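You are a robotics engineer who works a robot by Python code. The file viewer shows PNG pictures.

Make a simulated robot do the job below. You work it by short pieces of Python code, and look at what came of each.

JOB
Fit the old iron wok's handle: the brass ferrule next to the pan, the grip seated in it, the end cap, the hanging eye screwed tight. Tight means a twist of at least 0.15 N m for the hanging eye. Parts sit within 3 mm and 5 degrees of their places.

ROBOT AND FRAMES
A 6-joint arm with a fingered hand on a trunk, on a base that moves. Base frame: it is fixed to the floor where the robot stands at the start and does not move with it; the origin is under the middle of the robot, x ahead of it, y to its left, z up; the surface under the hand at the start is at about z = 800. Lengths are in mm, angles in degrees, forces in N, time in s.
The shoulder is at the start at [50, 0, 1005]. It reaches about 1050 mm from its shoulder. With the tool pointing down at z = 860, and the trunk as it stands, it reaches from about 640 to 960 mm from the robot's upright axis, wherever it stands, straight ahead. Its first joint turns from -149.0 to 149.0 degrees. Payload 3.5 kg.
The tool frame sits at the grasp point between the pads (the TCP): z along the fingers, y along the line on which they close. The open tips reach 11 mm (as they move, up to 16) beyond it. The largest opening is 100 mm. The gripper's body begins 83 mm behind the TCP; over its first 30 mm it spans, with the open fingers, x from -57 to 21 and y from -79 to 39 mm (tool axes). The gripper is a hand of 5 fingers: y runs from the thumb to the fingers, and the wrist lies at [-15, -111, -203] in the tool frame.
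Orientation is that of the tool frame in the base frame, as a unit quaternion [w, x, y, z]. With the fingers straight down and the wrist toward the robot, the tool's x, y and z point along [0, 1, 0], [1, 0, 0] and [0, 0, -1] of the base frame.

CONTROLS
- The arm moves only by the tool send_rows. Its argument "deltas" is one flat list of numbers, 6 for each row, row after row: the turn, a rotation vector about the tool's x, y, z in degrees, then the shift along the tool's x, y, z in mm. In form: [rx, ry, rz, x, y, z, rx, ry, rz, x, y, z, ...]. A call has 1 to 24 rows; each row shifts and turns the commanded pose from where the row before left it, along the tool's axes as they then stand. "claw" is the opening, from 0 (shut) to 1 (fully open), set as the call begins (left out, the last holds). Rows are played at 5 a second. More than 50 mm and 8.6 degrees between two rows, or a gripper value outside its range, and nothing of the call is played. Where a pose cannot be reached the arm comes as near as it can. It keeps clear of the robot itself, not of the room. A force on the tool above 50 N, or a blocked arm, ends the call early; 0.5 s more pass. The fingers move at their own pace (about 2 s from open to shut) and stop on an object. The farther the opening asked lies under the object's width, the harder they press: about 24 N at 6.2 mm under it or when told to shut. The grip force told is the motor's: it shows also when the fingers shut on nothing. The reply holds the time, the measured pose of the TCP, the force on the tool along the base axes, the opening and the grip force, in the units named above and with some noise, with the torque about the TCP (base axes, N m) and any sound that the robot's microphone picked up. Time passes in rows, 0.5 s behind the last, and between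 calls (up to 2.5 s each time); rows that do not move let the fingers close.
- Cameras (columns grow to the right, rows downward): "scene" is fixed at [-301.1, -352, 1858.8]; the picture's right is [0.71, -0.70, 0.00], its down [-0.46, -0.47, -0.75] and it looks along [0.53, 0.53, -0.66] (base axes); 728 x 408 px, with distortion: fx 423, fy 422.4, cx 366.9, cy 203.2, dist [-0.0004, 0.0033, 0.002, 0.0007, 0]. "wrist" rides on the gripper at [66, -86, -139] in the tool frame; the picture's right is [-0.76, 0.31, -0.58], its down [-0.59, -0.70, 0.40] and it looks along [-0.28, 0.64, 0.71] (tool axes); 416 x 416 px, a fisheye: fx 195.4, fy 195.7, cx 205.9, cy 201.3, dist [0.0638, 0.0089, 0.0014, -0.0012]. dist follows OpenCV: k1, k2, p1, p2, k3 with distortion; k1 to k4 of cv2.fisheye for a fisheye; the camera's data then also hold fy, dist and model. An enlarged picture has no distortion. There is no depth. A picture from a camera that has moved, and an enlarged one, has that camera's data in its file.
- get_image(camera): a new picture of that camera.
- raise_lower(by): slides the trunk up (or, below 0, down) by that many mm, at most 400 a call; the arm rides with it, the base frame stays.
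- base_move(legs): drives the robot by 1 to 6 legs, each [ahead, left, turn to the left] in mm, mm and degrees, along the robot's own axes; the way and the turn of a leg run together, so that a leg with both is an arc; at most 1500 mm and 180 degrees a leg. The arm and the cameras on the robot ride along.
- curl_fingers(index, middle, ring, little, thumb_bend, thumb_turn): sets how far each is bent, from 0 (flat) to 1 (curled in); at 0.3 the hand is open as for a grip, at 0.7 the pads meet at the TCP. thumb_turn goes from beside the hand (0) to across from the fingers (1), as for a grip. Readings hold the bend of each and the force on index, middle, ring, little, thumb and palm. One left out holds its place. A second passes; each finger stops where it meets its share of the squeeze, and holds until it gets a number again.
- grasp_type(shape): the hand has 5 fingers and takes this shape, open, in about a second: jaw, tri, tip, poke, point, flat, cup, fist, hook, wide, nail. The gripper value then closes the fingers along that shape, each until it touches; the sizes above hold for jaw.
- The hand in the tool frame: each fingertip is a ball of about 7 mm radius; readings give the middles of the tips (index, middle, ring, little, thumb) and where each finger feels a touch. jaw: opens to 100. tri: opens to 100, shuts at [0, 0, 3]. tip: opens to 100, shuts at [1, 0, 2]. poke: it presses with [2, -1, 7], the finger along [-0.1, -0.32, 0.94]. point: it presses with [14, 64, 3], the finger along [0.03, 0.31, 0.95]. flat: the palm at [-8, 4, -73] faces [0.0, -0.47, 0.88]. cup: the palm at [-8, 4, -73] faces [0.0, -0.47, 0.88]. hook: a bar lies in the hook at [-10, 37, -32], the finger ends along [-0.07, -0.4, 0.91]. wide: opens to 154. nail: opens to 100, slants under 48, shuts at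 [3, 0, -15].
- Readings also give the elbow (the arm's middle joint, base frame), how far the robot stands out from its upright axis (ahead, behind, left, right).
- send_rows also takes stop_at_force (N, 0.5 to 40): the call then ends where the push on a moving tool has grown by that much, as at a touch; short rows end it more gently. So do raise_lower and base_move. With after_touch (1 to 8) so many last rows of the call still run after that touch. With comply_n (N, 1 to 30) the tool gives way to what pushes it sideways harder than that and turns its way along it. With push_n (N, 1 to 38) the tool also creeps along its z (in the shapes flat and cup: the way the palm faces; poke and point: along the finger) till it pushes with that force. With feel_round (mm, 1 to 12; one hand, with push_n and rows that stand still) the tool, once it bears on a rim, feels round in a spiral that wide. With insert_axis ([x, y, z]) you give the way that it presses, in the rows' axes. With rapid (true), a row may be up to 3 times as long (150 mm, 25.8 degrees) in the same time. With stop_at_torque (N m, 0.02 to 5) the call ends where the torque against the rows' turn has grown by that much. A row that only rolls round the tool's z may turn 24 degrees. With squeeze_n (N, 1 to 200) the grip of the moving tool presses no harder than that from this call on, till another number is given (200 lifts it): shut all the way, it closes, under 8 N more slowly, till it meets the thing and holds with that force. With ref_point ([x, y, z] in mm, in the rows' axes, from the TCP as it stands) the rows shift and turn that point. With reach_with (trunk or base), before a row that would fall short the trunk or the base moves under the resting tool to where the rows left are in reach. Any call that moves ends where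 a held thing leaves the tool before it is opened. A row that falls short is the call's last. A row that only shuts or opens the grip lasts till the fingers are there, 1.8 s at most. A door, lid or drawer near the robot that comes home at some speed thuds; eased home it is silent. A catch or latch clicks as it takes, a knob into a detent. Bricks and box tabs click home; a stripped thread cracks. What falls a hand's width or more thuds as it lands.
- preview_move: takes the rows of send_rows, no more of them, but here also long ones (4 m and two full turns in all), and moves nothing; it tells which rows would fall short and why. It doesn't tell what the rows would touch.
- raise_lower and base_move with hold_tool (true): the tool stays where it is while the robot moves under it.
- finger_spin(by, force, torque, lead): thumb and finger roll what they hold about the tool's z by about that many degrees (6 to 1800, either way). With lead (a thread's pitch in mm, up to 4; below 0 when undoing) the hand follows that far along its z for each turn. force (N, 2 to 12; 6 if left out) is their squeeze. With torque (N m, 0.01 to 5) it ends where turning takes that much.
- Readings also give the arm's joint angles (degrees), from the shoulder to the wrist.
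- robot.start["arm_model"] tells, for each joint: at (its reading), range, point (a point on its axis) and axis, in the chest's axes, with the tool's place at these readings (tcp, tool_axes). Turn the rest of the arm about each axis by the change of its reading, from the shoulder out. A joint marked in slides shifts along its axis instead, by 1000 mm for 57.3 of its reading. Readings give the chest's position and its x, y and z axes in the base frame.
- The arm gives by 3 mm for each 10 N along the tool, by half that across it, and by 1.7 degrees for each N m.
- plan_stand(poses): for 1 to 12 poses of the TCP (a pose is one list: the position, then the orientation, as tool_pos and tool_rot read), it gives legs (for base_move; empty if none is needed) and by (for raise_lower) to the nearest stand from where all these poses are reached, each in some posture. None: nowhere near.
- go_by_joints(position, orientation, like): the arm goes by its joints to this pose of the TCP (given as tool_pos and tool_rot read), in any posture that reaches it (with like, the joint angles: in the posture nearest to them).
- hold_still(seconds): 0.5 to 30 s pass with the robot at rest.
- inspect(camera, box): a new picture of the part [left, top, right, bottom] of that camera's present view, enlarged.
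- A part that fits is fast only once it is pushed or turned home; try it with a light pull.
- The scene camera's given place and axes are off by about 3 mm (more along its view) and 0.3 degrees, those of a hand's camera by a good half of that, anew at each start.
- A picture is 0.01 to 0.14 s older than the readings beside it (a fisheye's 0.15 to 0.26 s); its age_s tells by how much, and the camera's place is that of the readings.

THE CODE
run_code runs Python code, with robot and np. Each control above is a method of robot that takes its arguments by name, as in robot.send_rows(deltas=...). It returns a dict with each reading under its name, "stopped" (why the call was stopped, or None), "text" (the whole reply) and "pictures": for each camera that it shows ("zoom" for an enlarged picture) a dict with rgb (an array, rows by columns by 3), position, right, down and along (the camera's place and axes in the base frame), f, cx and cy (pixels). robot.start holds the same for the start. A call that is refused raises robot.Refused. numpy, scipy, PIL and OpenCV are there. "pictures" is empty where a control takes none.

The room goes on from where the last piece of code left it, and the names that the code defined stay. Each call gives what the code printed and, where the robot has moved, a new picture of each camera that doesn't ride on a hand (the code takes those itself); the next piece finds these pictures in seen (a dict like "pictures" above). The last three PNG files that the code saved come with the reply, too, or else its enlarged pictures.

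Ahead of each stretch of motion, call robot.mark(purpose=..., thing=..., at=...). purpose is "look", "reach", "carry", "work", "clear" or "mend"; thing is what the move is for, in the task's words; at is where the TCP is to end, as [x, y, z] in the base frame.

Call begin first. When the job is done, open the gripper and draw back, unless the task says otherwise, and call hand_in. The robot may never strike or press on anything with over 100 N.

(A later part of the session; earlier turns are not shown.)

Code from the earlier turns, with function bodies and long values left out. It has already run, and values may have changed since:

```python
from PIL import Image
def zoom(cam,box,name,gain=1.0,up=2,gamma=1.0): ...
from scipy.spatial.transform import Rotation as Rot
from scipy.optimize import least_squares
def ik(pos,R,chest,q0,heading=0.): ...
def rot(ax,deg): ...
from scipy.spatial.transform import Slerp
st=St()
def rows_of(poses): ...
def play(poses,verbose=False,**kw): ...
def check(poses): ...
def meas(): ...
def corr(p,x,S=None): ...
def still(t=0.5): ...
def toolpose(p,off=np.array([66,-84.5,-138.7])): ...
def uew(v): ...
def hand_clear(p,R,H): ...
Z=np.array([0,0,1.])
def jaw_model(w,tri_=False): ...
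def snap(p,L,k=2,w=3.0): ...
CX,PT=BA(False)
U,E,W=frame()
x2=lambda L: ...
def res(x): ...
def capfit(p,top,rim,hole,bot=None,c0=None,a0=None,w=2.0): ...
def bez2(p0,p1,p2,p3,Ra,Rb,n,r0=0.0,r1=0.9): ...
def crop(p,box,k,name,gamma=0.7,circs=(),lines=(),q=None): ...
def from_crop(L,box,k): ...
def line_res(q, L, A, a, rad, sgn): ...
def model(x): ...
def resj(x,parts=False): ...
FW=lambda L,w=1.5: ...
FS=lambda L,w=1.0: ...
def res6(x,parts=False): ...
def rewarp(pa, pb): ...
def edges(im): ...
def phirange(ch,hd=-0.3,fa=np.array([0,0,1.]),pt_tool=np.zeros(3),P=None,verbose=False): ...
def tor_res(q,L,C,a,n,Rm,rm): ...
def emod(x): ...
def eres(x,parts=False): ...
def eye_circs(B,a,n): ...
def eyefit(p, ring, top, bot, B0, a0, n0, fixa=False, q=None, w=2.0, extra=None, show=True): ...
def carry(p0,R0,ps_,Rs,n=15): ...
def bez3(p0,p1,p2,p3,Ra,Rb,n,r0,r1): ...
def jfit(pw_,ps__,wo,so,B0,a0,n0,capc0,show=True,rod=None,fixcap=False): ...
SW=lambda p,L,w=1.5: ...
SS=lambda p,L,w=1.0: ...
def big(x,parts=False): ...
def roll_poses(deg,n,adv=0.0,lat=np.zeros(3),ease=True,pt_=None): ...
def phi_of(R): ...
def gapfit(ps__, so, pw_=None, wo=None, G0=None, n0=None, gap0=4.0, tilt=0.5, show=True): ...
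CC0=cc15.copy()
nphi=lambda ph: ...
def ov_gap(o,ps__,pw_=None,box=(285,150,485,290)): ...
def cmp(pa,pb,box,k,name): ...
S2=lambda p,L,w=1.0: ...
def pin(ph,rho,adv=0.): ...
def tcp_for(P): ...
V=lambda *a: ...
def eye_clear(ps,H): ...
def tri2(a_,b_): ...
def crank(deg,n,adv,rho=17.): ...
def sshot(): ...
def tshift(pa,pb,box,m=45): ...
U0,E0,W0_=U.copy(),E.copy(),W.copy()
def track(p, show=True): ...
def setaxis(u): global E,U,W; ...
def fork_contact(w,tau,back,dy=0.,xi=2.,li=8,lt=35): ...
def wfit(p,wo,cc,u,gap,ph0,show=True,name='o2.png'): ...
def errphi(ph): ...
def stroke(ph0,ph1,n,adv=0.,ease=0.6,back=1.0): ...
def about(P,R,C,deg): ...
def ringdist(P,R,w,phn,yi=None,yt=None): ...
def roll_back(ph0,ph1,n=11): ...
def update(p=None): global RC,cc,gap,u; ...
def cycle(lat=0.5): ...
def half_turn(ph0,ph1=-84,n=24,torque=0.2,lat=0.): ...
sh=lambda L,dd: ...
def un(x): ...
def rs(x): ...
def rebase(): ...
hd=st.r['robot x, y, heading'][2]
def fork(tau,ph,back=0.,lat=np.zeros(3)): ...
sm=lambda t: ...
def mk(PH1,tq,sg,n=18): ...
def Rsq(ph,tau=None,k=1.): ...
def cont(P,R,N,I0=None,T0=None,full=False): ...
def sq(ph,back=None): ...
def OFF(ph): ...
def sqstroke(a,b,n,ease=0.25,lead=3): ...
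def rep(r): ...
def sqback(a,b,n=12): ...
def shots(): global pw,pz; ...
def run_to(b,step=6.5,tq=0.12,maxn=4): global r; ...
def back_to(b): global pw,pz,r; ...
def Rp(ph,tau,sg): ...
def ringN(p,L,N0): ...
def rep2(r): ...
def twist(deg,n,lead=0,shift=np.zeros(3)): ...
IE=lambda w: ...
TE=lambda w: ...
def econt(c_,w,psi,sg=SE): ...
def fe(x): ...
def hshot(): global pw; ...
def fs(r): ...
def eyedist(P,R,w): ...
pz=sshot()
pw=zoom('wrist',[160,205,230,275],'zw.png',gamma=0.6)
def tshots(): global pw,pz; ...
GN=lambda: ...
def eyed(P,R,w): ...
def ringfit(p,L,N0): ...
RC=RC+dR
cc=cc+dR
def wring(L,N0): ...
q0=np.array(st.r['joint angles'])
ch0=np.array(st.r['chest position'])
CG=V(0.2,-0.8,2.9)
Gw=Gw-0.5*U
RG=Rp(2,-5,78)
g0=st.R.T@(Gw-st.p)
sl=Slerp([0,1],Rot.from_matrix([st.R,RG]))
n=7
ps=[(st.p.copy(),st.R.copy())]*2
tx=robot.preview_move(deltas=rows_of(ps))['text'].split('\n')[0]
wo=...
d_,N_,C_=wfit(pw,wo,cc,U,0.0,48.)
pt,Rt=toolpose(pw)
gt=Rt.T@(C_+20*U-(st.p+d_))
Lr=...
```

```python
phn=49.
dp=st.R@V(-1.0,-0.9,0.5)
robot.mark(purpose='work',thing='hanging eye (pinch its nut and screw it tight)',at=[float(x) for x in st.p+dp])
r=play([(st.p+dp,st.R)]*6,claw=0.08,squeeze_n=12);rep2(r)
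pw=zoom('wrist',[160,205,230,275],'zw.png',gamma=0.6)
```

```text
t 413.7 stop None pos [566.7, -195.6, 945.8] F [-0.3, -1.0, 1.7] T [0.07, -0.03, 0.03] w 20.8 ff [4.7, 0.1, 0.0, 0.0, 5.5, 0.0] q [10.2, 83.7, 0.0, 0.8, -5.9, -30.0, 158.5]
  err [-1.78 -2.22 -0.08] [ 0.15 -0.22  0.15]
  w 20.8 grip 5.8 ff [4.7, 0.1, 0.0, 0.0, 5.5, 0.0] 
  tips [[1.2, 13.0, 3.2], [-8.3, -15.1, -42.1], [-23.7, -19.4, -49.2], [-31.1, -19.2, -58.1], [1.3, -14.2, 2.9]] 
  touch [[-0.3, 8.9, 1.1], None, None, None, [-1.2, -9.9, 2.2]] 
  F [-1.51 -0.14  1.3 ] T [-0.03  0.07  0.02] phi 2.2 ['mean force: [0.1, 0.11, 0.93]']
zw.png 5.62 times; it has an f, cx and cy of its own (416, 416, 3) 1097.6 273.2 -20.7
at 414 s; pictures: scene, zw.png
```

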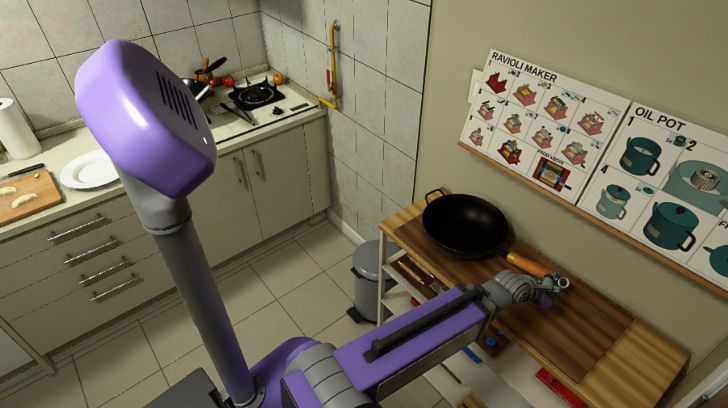

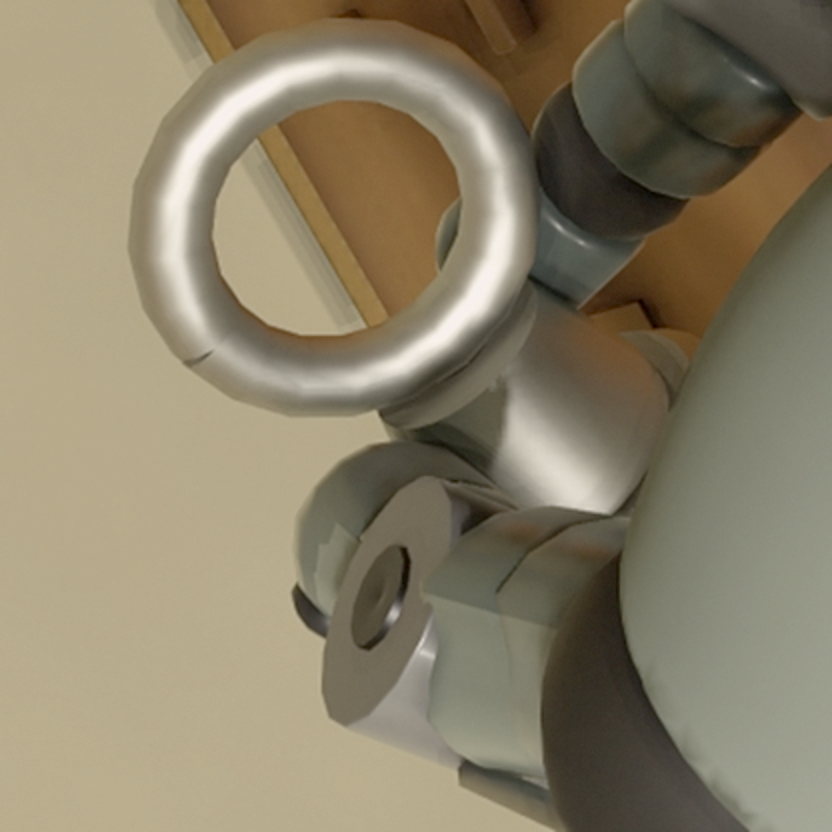

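```python
d=(8,-19)
L=[(x+2*d[0],y+2*d[1]) for x,y in wo['ring']]
_=wring(L,49.)
r=still(0.5);rep2(r)
```

```text
N 49.5 hand phi 2.1 rms 0.65 nut in tool [-0.2  1.7  3.4]
  w 19.6 grip 7.9 ff [5.5, 0.0, 0.0, 0.1, 6.3, 0.0] 
  tips [[2.4, 13.5, 2.2], [-7.9, -15.6, -47.7], [-22.8, -19.9, -53.5], [-31.6, -16.7, -61.9], [-0.2, -13.6, 2.8]] 
  touch [[0.2, 8.3, 2.1], None, None, None, [-1.3, -8.9, 2.2]] 
  F [-0.24 -0.05  1.71] T [-0.03  0.03  0.  ] phi 2.2 ['mean force: [0.05, -0.04, 1.39]']
at 414 s; pictures: scene
```

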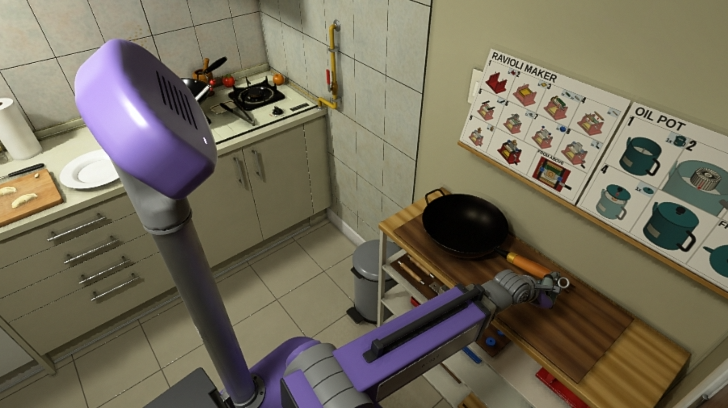

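```python
CR=V(0.2,-0.3,2.0)
ps=twist(27,9,lead=2,shift=0.6*W+1.2*U)
check(ps)
r=play(ps,claw=0.05,squeeze_n=200,stop_at_torque=0.24);rep2(r)
pw=zoom('wrist',[160,205,230,275],'zw.png',gamma=0.6)
```

```text
11 rows; qmin [  6.94  83.64   0.     0.79 -11.39 -66.12 159.55] qmax [  9.74  92.44   0.     4.71  -6.82 -30.26 166.89] ok True
t 417.5 stop None pos [568.5, -193.9, 947.0] F [0.1, -2.4, -1.3] T [0.15, -0.18, -0.14] w 11.1 ff [27.4, 0.0, 0.0, 0.1, 20.6, 0.0] q [7.2, 92.4, 0.0, 4.6, -11.4, -65.6, 166.9]
  err [-0.29 -2.11  0.02] [-0.11 -0.38 -0.15]
  w 11.1 grip 23.6 ff [27.4, 0.0, 0.0, 0.1, 20.6, 0.0] 
  tips [[1.0, 12.5, 3.1], [-8.5, -15.4, -48.6], [-23.1, -19.1, -54.8], [-31.6, -16.7, -61.9], [2.0, -12.3, 2.1]] 
  touch [[1.8, 10.5, -1.3], None, None, None, [1.4, -7.9, 0.0]] 
  F [-1.84  0.47 -1.96] T [-0.1   0.18 -0.18] phi -24.7 []
zw.png 5.62 times; it has an f, cx and cy of its own (416, 416, 3) 1097.6 273.2 -20.7
at 418 s; pictures: scene, zw.png
```

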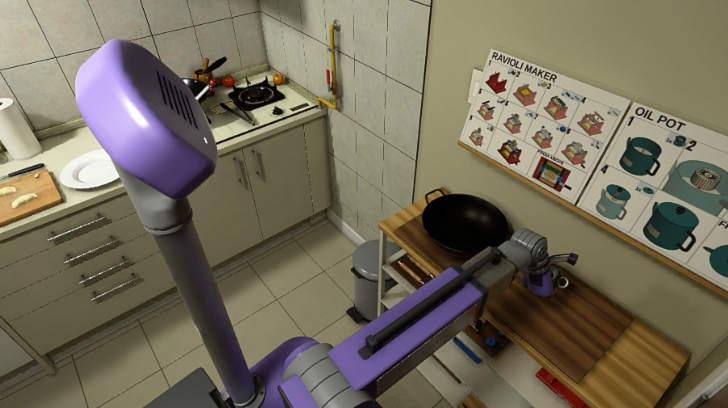

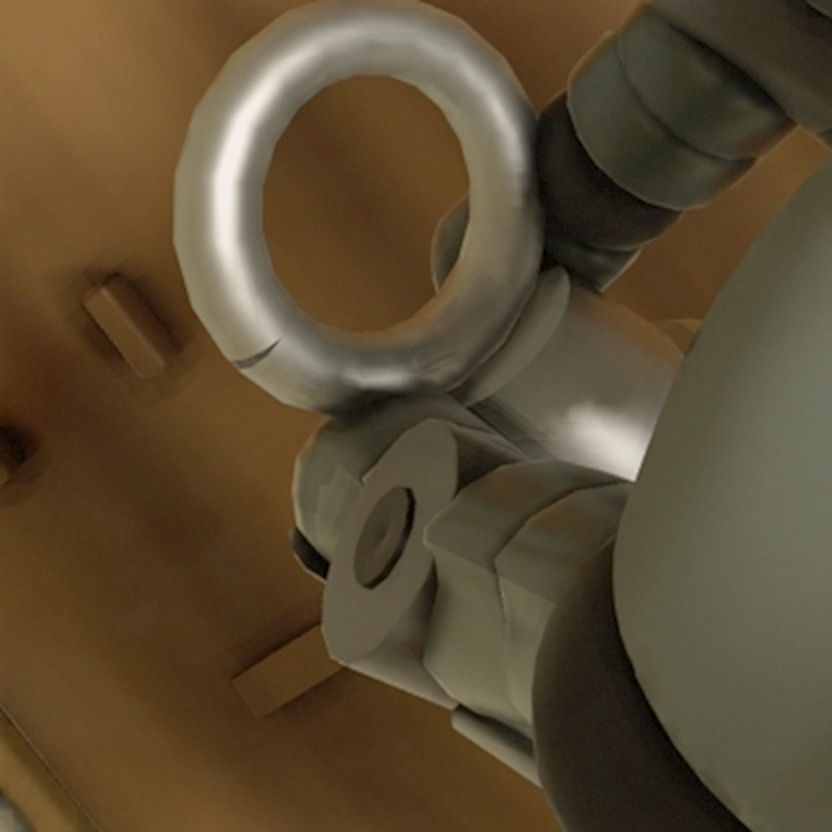

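```python
pw=zoom('wrist',[155,195,225,265],'zw.png',gamma=0.6)
pz=sshot();Image.fromarray(((pz['rgb']/255.)**0.7*255).astype(np.uint8)).resize((1456,816),Image.LANCZOS).save('z.png')
```

```text
zw.png 5.68 times; it has an f, cx and cy of its own (416, 416, 3) 1110.3 303.3 36.5
at 418 s; pictures: zw.png, z.png
```

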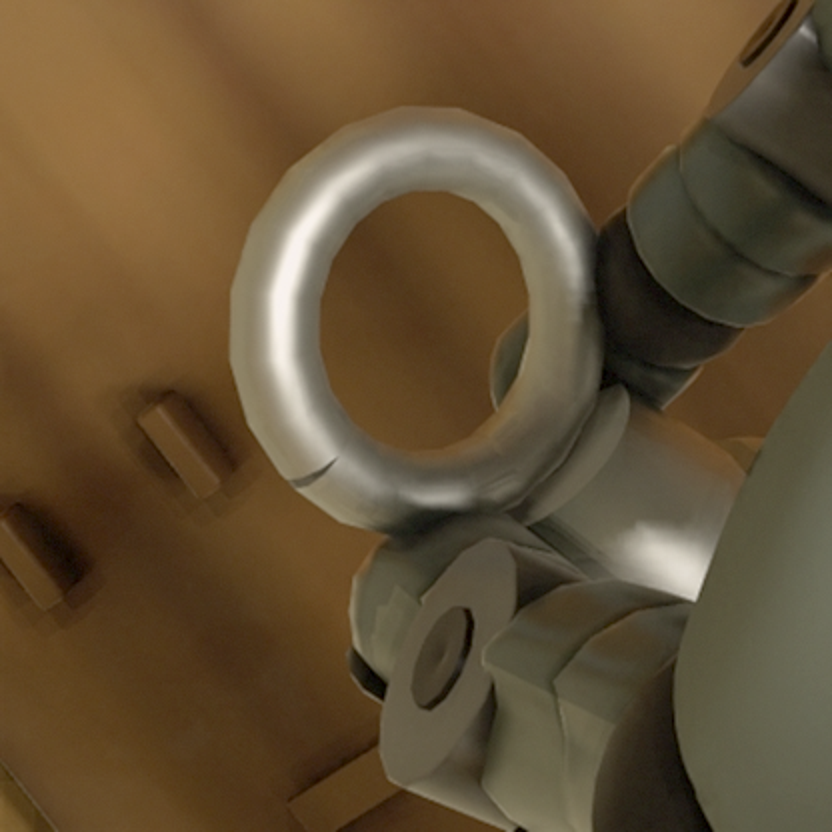

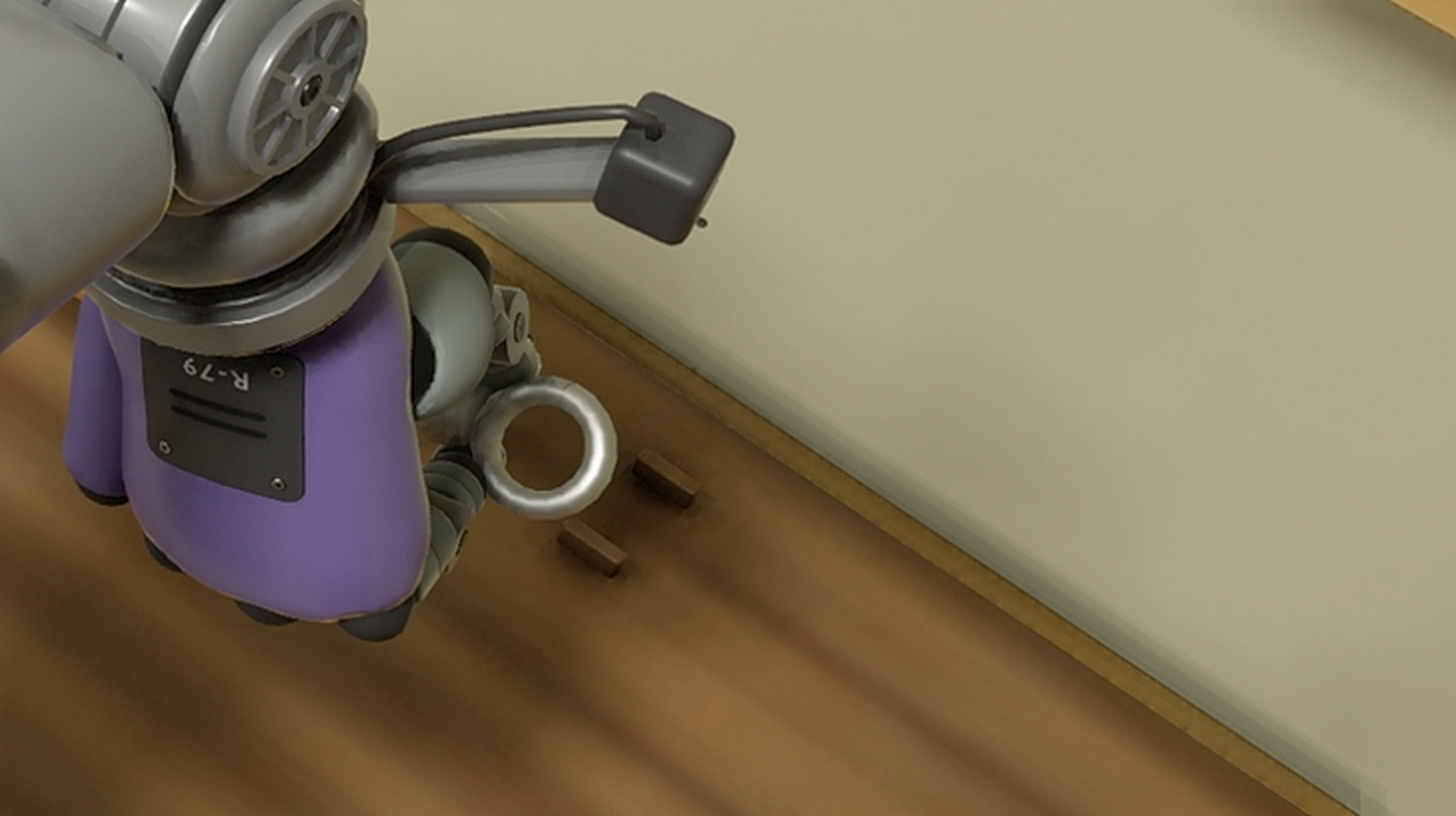

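```python
L=[(430,106),(380,114),(325,138),(278,180),(246,240),(231,310),(233,380),(252,440),(290,482),(340,521),(490,120),(545,155),(585,215),(420,190),(380,203),(342,240),(322,300),(324,365),(348,420),(385,448),(425,453),(470,198),(508,232),(528,285)]
N3,L3=wring(L,47.)
Lr=[(545,376),(510,385),(473,445),(505,508),(545,519),(582,510),(607,485),(617,448),(607,410),(582,385),(545,404),(518,415),(503,445),(512,477),(543,491),(573,479),(586,447),(575,417)]
_=ringfit(pz,Lr,48.)
print(_[1],'cap shift now',uew(cc+_[1]-CC0).round(1))
```

```text
N 47.3 hand phi -24.8 rms 0.53 nut in tool [-0.7  2.3 -0.1]
ring normal 48.5 shift [ 2.03 -5.01] rms 0.89
[-4.63  2.78 -0.  ] cap shift now [  3.1 -26.8   1.2]
at 418 s; pictures: none, as the robot has not moved
```

```python
dR=_[1];RC=RC+dR;cc=cc+dR;setaxis(rot(Z,np.degrees(((cc-CC0)@E0)/330.))@U0);phn=48.
rebase()
Cw=st.p+st.R@V(-0.7,1.1,-1.6)-20*U      # ring centre in the frame of the readings (wrist fit less its bias)
print('Cw vs scene',uew(Cw-RC).round(1));OE=RC-Cw
CE=V(0.6,-0.3,1.9);q0=np.array(st.r['joint angles'])
for sg,tau in ((66,0),(72,0),(76,-4)):
    q=q0.copy();out=[]
    for ph in (-34,-45,-55,-60,-65):
        R=Rp(ph,tau,sg);P=Cw-R@CE;q,e=ik(P,R,ch0,q,hd);H=hand_clear(P,R,jaw_model(30,True));m=np.array([H[k] for k in H])
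        out.append('%d: J6 %.0f J7 %.0f led %.0f(%s) wall %.0f'%(ph,q[5],q[6],m[:,4].min(),list(H)[m[:,4].argmin()],m[:,3].min()))
    print(sg,tau,' | '.join(out))
RE=Rp(-34,0,72);c0=st.R.T@(Cw-st.p);sl=Slerp([0,1],Rot.from_matrix([st.R,RE]));n=7
ps=[(st.p.copy(),st.R.copy())]*3
for s in np.arange(1,n+1)/n:
    t=0.3*s+0.7*sm(s);R=sl(t).as_matrix();ps.append((Cw-R@(c0+(CE-c0)*t),R))
check(ps);print([eyed(P,R,min(46,12+9*i)) for i,(P,R) in enumerate(ps)])
print(robot.preview_move(deltas=rows_of(ps+[(Cw-Rp(ph,0,72)@CE,Rp(ph,0,72)) for ph in (-40,-46,-52,-58,-62)]))['text'].split('\n')[0])
```

```text
Cw vs scene [-1.7  1.4 -0.7]
66 0 -34: J6 -80 J7 156 led 101(thumb) wall 178 | -45: J6 -91 J7 160 led 82(cam) wall 173 | -55: J6 -101 J7 164 led 54(wrist) wall 164 | -60: J6 -106 J7 166 led 34(wrist) wall 148 | -65: J6 -110 J7 167 led 15(wrist) wall 128
72 0 -34: J6 -78 J7 162 led 102(thumb) wall 178 | -45: J6 -90 J7 166 led 89(cam) wall 173 | -55: J6 -100 J7 168 led 56(wrist) wall 165 | -60: J6 -105 J7 170 led 36(wrist) wall 149 | -65: J6 -109 J7 171 led 16(wrist) wall 129
76 -4 -34: J6 -78 J7 165 led 103(thumb) wall 178 | -45: J6 -90 J7 167 led 88(cam) wall 173 | -55: J6 -100 J7 169 led 54(wrist) wall 164 | -60: J6 -105 J7 170 led 34(wrist) wall 147 | -65: J6 -109 J7 170 led 13(wrist) wall 126
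10 rows; qmin [  7.13  92.46   0.     4.69 -11.3  -78.15 162.48] qmax [ 11.25  95.26   0.     6.51  -2.47 -66.09 166.69] ok True
[[-2.6, -0.3, 13.5], [1.7, 3.8, 13.5], [4.9, 7.4, 13.5], [7.8, 11.9, 14.7], [9.8, 14.5, 16.4], [8.9, 12.5, 18.0], [8.2, 10.8, 19.6], [7.9, 9.4, 21.1], [8.0, 8.5, 21.7], [8.1, 8.2, 22.0]]
every row is in reach
at 418 s; pictures: scene
```

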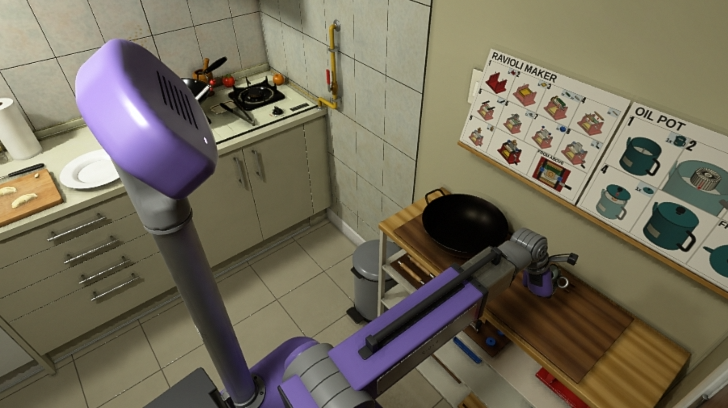

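```python
robot.mark(purpose='mend',thing='hanging eye (the nut slips in the pinch near the mark; grip the ring by its edges for more twist)',at=[float(x) for x in ps[-1][0]])
r=play(ps,claw=0.44);fs(r);T0=[uew(r['torque'])]
r=still(0.5);pm,Rm=meas();T0.append(uew(r['torque']));print('ring in tool by reading',(Rm.T@(Cw-pm)).round(2),'T0',np.round(T0,3))
pz=sshot();Image.fromarray(((pz['rgb']/255.)**0.7*255).astype(np.uint8)).resize((1456,816),Image.LANCZOS).save('z.png')
pw=zoom('wrist',[160,205,230,275],'zw.png',gamma=0.6)
```

```text
t 421.4 stop None pos [560.7, -209.6, 951.6] F [0.3, -1.0, -0.2] T [0.0, 0.01, 0.01] w 43.6 ff [0.0, 0.0, 0.1, 0.0, 0.0, 0.0] q [11.3, 95.2, 0.0, 6.5, -2.3, -77.8, 162.4]
  err [-0.84  2.02 -2.05] [ 0.14 -0.25  0.1 ]
tip w 43.6 grip 0.2 [0.51, 0.91, 0.94, 0.96, 0.52, 1.0] [[-0.3, 29.4, 3.7], [-9.2, -12.3, -32.9], [-0.2, -30.1, 3.0]] d 59.5 41.1
ring in tool by reading [ 2.95 -2.1   1.21] T0 [[ 0.01 -0.    0.01]
 [ 0.03  0.01  0.02]]
zw.png 5.62 times; it has an f, cx and cy of its own (416, 416, 3) 1097.6 273.2 -20.7
at 422 s; pictures: scene, z.png, zw.png
```

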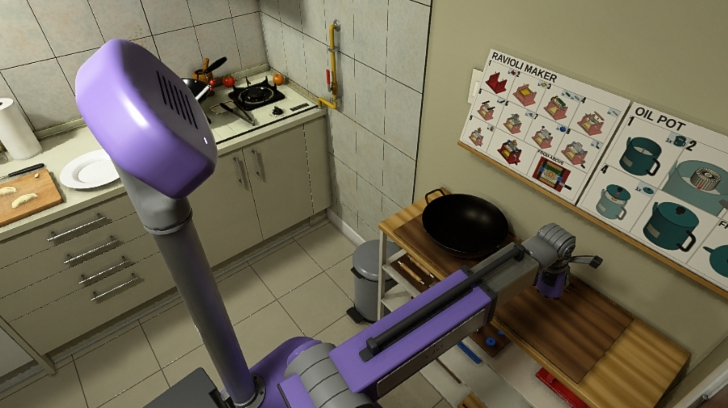

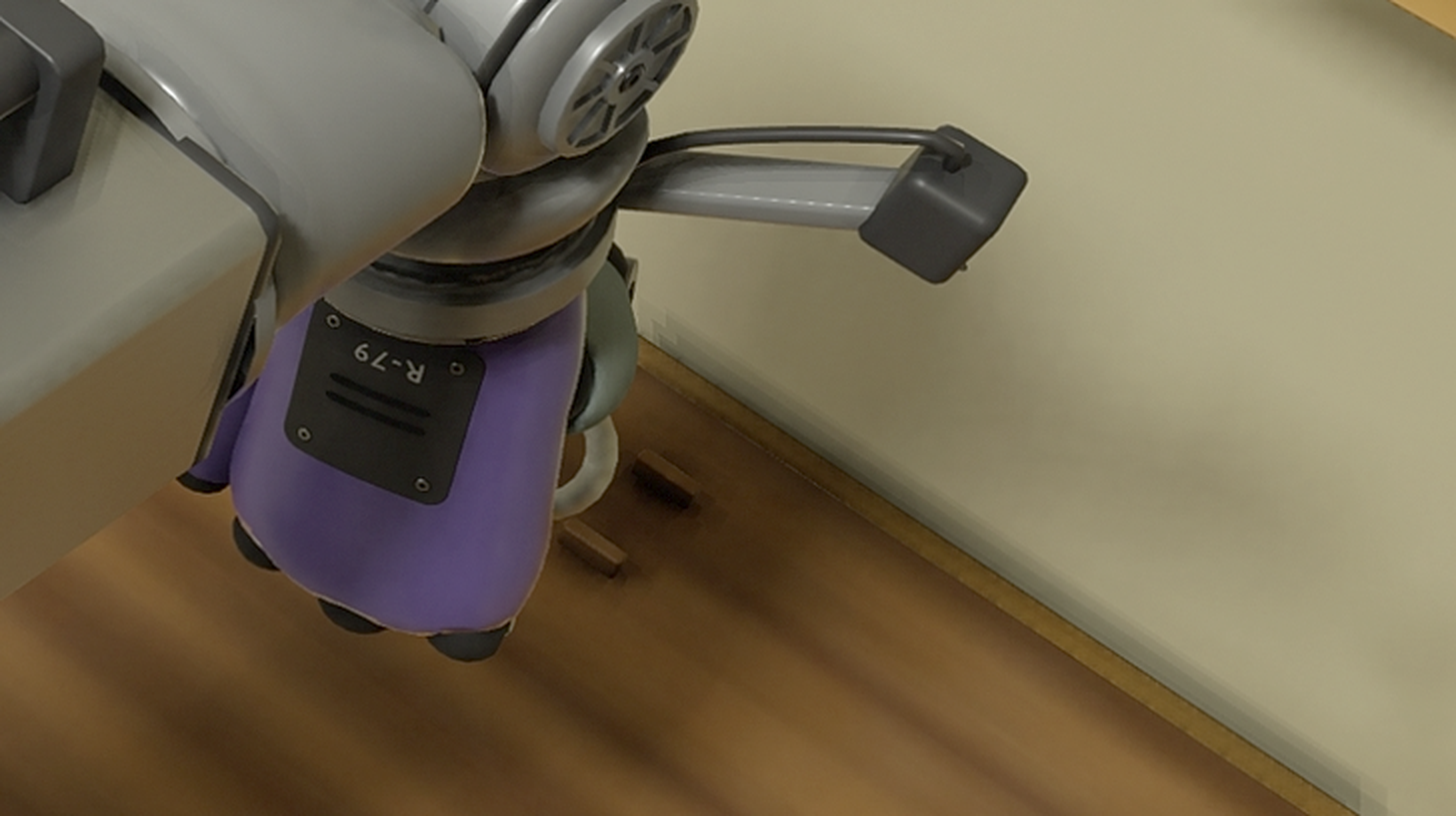

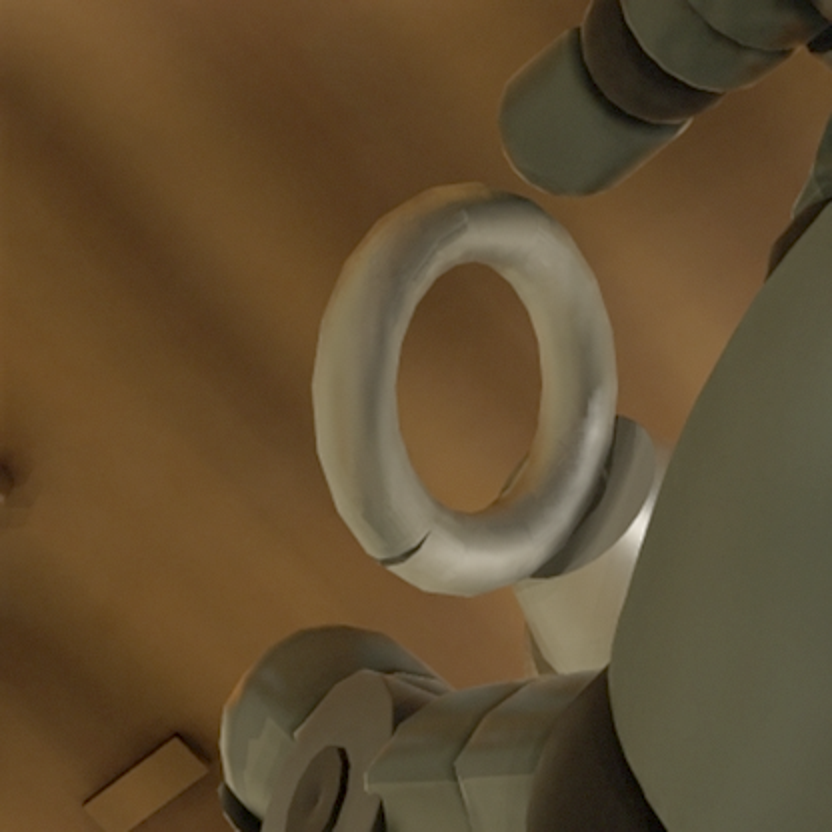

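```python
def wring2(L,N0):
    q0_=corr(pw,CX);Ls=snap(pw,L,w=2.5);pt,Rt=toolpose(pw)
    def rs(x):
        q=dict(q0_);q['position']=q0_['position']+x[:3];return np.r_[tor_res(q,Ls,RC,-U,nphi(x[3]),13,3.2),x[:3]/8]
    f=least_squares(rs,np.r_[0.1,0.1,0.1,N0],loss='soft_l1',jac='3-point',diff_step=1e-2);c_=Rt.T@(RC-pt-f.x[:3])
    print('N %.1f'%f.x[3],'hand phi %.1f'%phi_of(Rt),'rms %.2f'%np.sqrt(np.mean(f.fun**2)),'ring in tool',c_.round(2));return f.x[3],Ls,c_
L=[(470,182),(425,192),(380,220),(345,262),(322,320),(312,385),(318,450),(340,515),(375,560),(420,587),(470,596),(525,198),(568,230),(598,285),(615,350),(470,263),(435,281),(408,322),(397,380),(403,440),(428,490),(470,512),(508,283),(532,325),(542,380),(535,440)]
N4,L4,c4=wring2(L,48.)
# the same fit on the picture before the first edge pinch, whose touches are known
pw_keep=pw;RC_keep,U_keep=RC.copy(),U.copy()
```

```text
N 49.8 hand phi -33.8 rms 0.38 ring in tool [2.04 0.06 2.47]
at 422 s; pictures: none, as the robot has not moved
```

```python
robot.mark(purpose='work',thing='hanging eye (pinch the ring by its edges and screw it tight)',at=[float(x) for x in st.p])
r=play([(st.p,st.R)]*7,claw=0.18,squeeze_n=8);rep2(r)
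t=np.array(r['fingertips'],float)
if r.get('touch') and r['touch'][0] and r['touch'][4]: print('normals',np.array(r['touch'][0])-t[0],np.array(r['touch'][4])-t[4])
pw=zoom('wrist',[160,205,230,275],'zw.png',gamma=0.6)
```

```text
t 424.2 stop None pos [561.4, -209.9, 953.3] F [0.6, 0.8, 0.0] T [0.03, -0.05, -0.01] w 29.0 ff [8.4, 0.0, 0.0, 0.1, 6.6, 0.0] q [11.3, 95.2, 0.0, 6.5, -2.3, -77.7, 162.4]
  err [-0.14  1.72 -0.35] [ 0.07 -0.25  0.24]
  w 29.0 grip 7.7 ff [8.4, 0.0, 0.0, 0.1, 6.6, 0.0] 
  tips [[0.0, 17.6, 3.8], [-8.0, -16.2, -48.4], [-22.9, -20.1, -54.3], [-31.4, -16.9, -63.6], [-0.3, -22.0, 1.8]] 
  touch [[0.7, 13.6, -0.7], None, None, None, [1.1, -17.0, 1.6]] 
  F [0.85 0.46 0.28] T [-0.04  0.04 -0.02] phi -33.7 ['mean force: [-0.09, 0.71, -0.06]']
normals [ 0.7 -4.  -4.5] [ 1.4  5.  -0.2]
zw.png 5.62 times; it has an f, cx and cy of its own (416, 416, 3) 1097.6 273.2 -20.7
at 424 s; pictures: scene, zw.png
```

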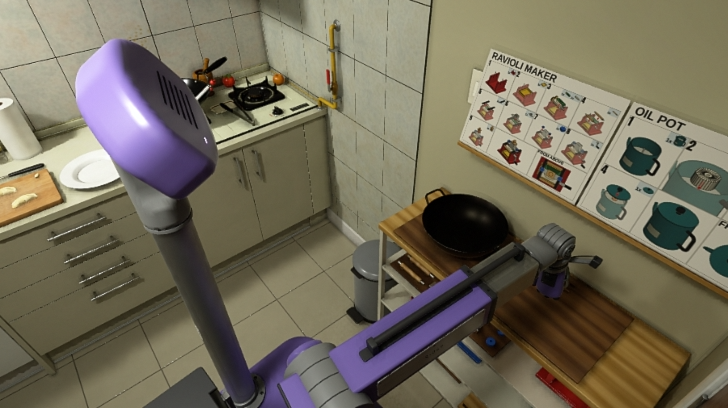

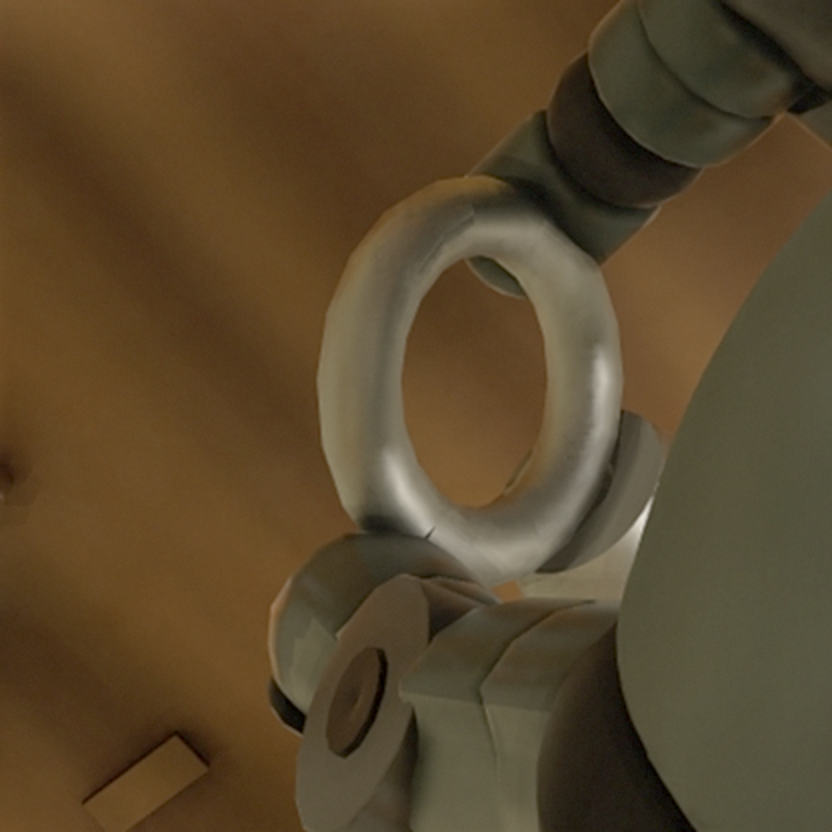

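```python
CR=V(1.0,-1.5,0.6)
ps=twist(12,6,lead=2)
r=play(ps,claw=0.15,squeeze_n=200,stop_at_torque=0.2);rep2(r)
t=np.array(r['fingertips'],float)
if r.get('touch') and r['touch'][0] and r['touch'][4]: print('normals',np.array(r['touch'][0])-t[0],np.array(r['touch'][4])-t[4])
pw=zoom('wrist',[160,205,230,275],'zw.png',gamma=0.6)
```

```text
t 426.7 stop None pos [561.0, -210.1, 950.7] F [0.3, 3.6, -1.4] T [0.01, 0.12, -0.01] w 19.8 ff [21.0, 0.0, 0.1, 0.1, 19.2, 0.0] q [10.5, 96.2, 0.0, 9.1, -3.8, -90.7, 166.1]
  err [-0.43  1.4  -3.27] [-0.28  0.16  0.05]
  w 19.8 grip 24.1 ff [21.0, 0.0, 0.1, 0.1, 19.2, 0.0] 
  tips [[1.7, 14.2, 3.6], [-7.7, -15.0, -49.3], [-22.8, -19.3, -55.2], [-31.3, -16.7, -62.1], [-0.5, -19.9, 1.8]] 
  touch [[1.6, 12.7, -3.0], None, None, None, [0.4, -18.4, -5.6]] 
  F [ 3.86 -0.32 -0.22] T [ 0.12 -0.01  0.03] phi -46.1 []
normals [-0.1 -1.5 -6.6] [ 0.9  1.5 -7.4]
zw.png 5.62 times; it has an f, cx and cy of its own (416, 416, 3) 1097.6 273.2 -20.7
at 427 s; pictures: scene, zw.png
```

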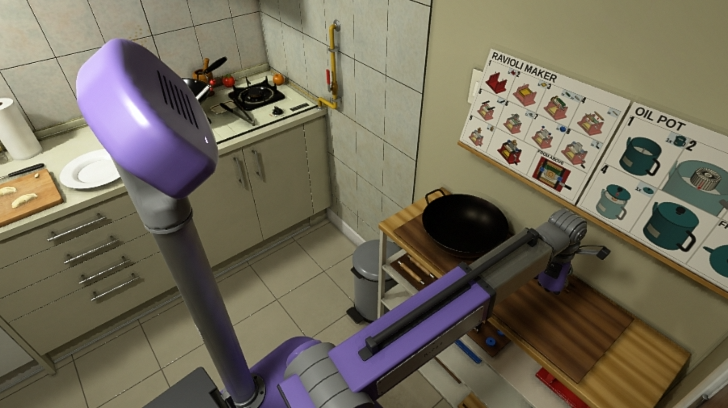

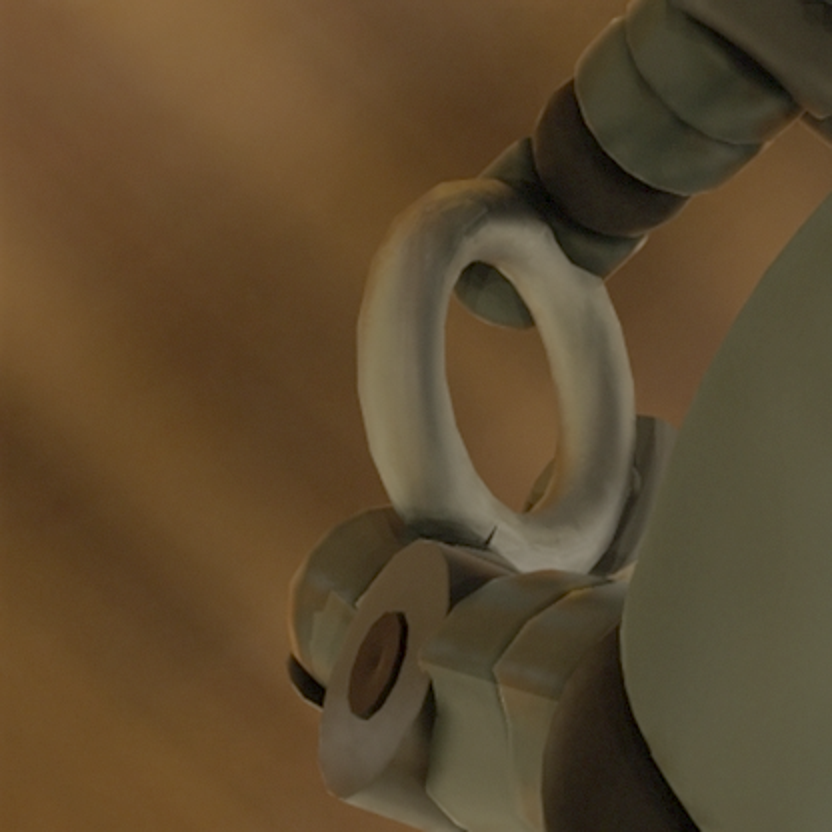

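```python
robot.mark(purpose='mend',thing='hanging eye (the wire slid along the thumb; let go before it loosens)',at=[float(x) for x in st.p])
r=play([(st.p,st.R)]*3,claw=0.46);rep2(r)
pz=sshot();Image.fromarray(((pz['rgb']/255.)**0.7*255).astype(np.uint8)).resize((1456,816),Image.LANCZOS).save('z.png')
pw=zoom('wrist',[160,205,230,275],'zw.png',gamma=0.5)
```

```text
t 428.7 stop None pos [561.7, -210.8, 951.8] F [0.0, 0.2, -0.5] T [0.02, 0.03, -0.01] w 51.4 ff [0.0, 0.0, 0.1, 0.0, 0.0, 0.0] q [10.6, 96.3, 0.0, 9.0, -3.7, -90.6, 166.0]
  err [ 0.27  0.7  -2.17] [-0.31 -0.01  0.13]
  w 51.4 grip 0.2 ff [0.0, 0.0, 0.1, 0.0, 0.0, 0.0] 
  tips [[-0.6, 29.7, 5.0], [-8.8, -12.6, -33.1], [-22.8, -16.6, -40.4], [-33.9, -16.7, -49.3], [-0.1, -31.8, 2.6]] 
  touch None 
  F [ 0.34 -0.03 -0.41] T [0.03 0.01 0.  ] phi -45.9 ['mean force: [0.1, 0.64, -1.87]']
zw.png 5.62 times; it has an f, cx and cy of its own (416, 416, 3) 1097.6 273.2 -20.7
at 429 s; pictures: scene, z.png, zw.png
```

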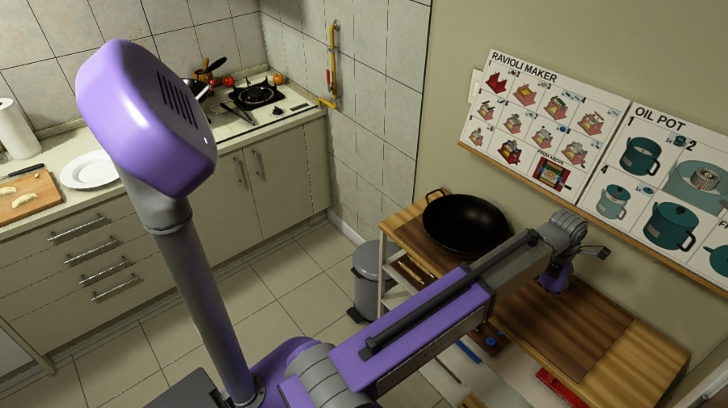

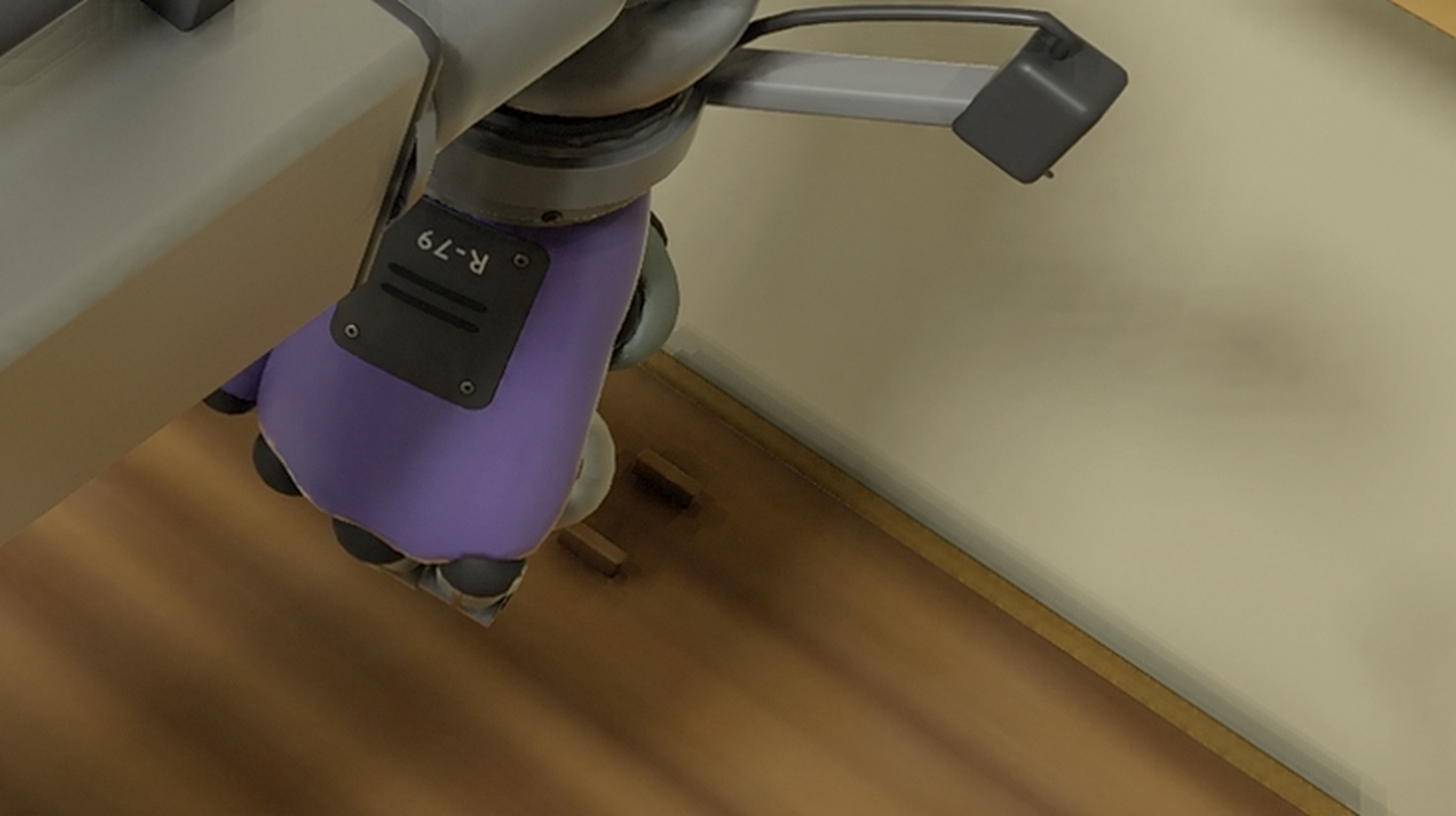

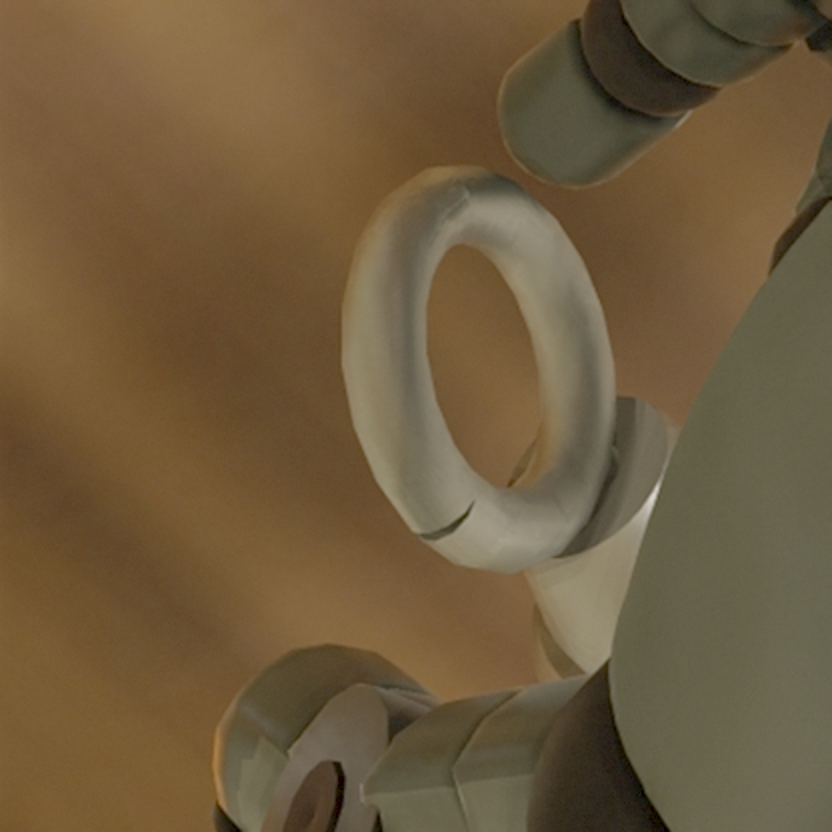

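```python
L=[(460,166),(420,176),(382,205),(355,252),(342,320),(346,385),(365,455),(400,512),(440,553),(490,572),(525,569),(510,180),(550,212),(585,268),(608,340),(460,245),(437,266),(426,320),(432,390),(455,445),(485,479),(495,265),(522,310),(538,380)]
N5,L5,c5=wring2(L,48.)
```

```text
N 50.4 hand phi -45.8 rms 0.65 ring in tool [1.78 2.32 2.23]
at 429 s; pictures: none, as the robot has not moved
```

```python
phn=50.
Cw=st.p+st.R@c5;CEf=V(0.3,0.3,1.3)
RE=Rp(phn-90+19,0,74);sl=Slerp([0,1],Rot.from_matrix([st.R,RE]));n=7;ps=[]
for s in np.arange(1,n+1)/n:
    t=0.3*s+0.7*sm(s);R=sl(t).as_matrix();ps.append((Cw-R@(c5+(CEf-c5)*t),R))
check(ps)
robot.mark(purpose='mend',thing='hanging eye (set the pinch on the ring anew, wire ahead of the thumb)',at=[float(x) for x in ps[-1][0]])
r=play(ps,claw=0.42);T0=[uew(r['torque'])]
r=still(0.5);T0.append(uew(r['torque']));print(np.round(T0,3))
pz=sshot();Image.fromarray(((pz['rgb']/255.)**0.7*255).astype(np.uint8)).resize((1456,816),Image.LANCZOS).save('z.png')
pw=zoom('wrist',[160,205,230,275],'zw.png',gamma=0.5)
```

```text
7 rows; qmin [ 10.88  92.55   0.     3.8   -3.49 -88.7  159.85] qmax [ 11.98  96.22   0.     8.65  -1.83 -62.39 165.49] ok True
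t 430.6 stop None pos [560.3, -212.7, 951.3] F [0.3, -0.1, 0.8] T [0.0, 0.01, 0.01] w 41.8 ff [0.0, 0.0, 0.0, 0.1, 0.0, 0.0] q [11.8, 92.6, 0.0, 3.8, -1.7, -62.2, 159.9]
  err [ 0.12  0.49 -0.36] [ 0.13 -0.17  0.22]
[[ 0.01 -0.    0.01]
 [-0.02 -0.03  0.04]]
zw.png 5.62 times; it has an f, cx and cy of its own (416, 416, 3) 1097.6 273.2 -20.7
at 431 s; pictures: scene, z.png, zw.png
```

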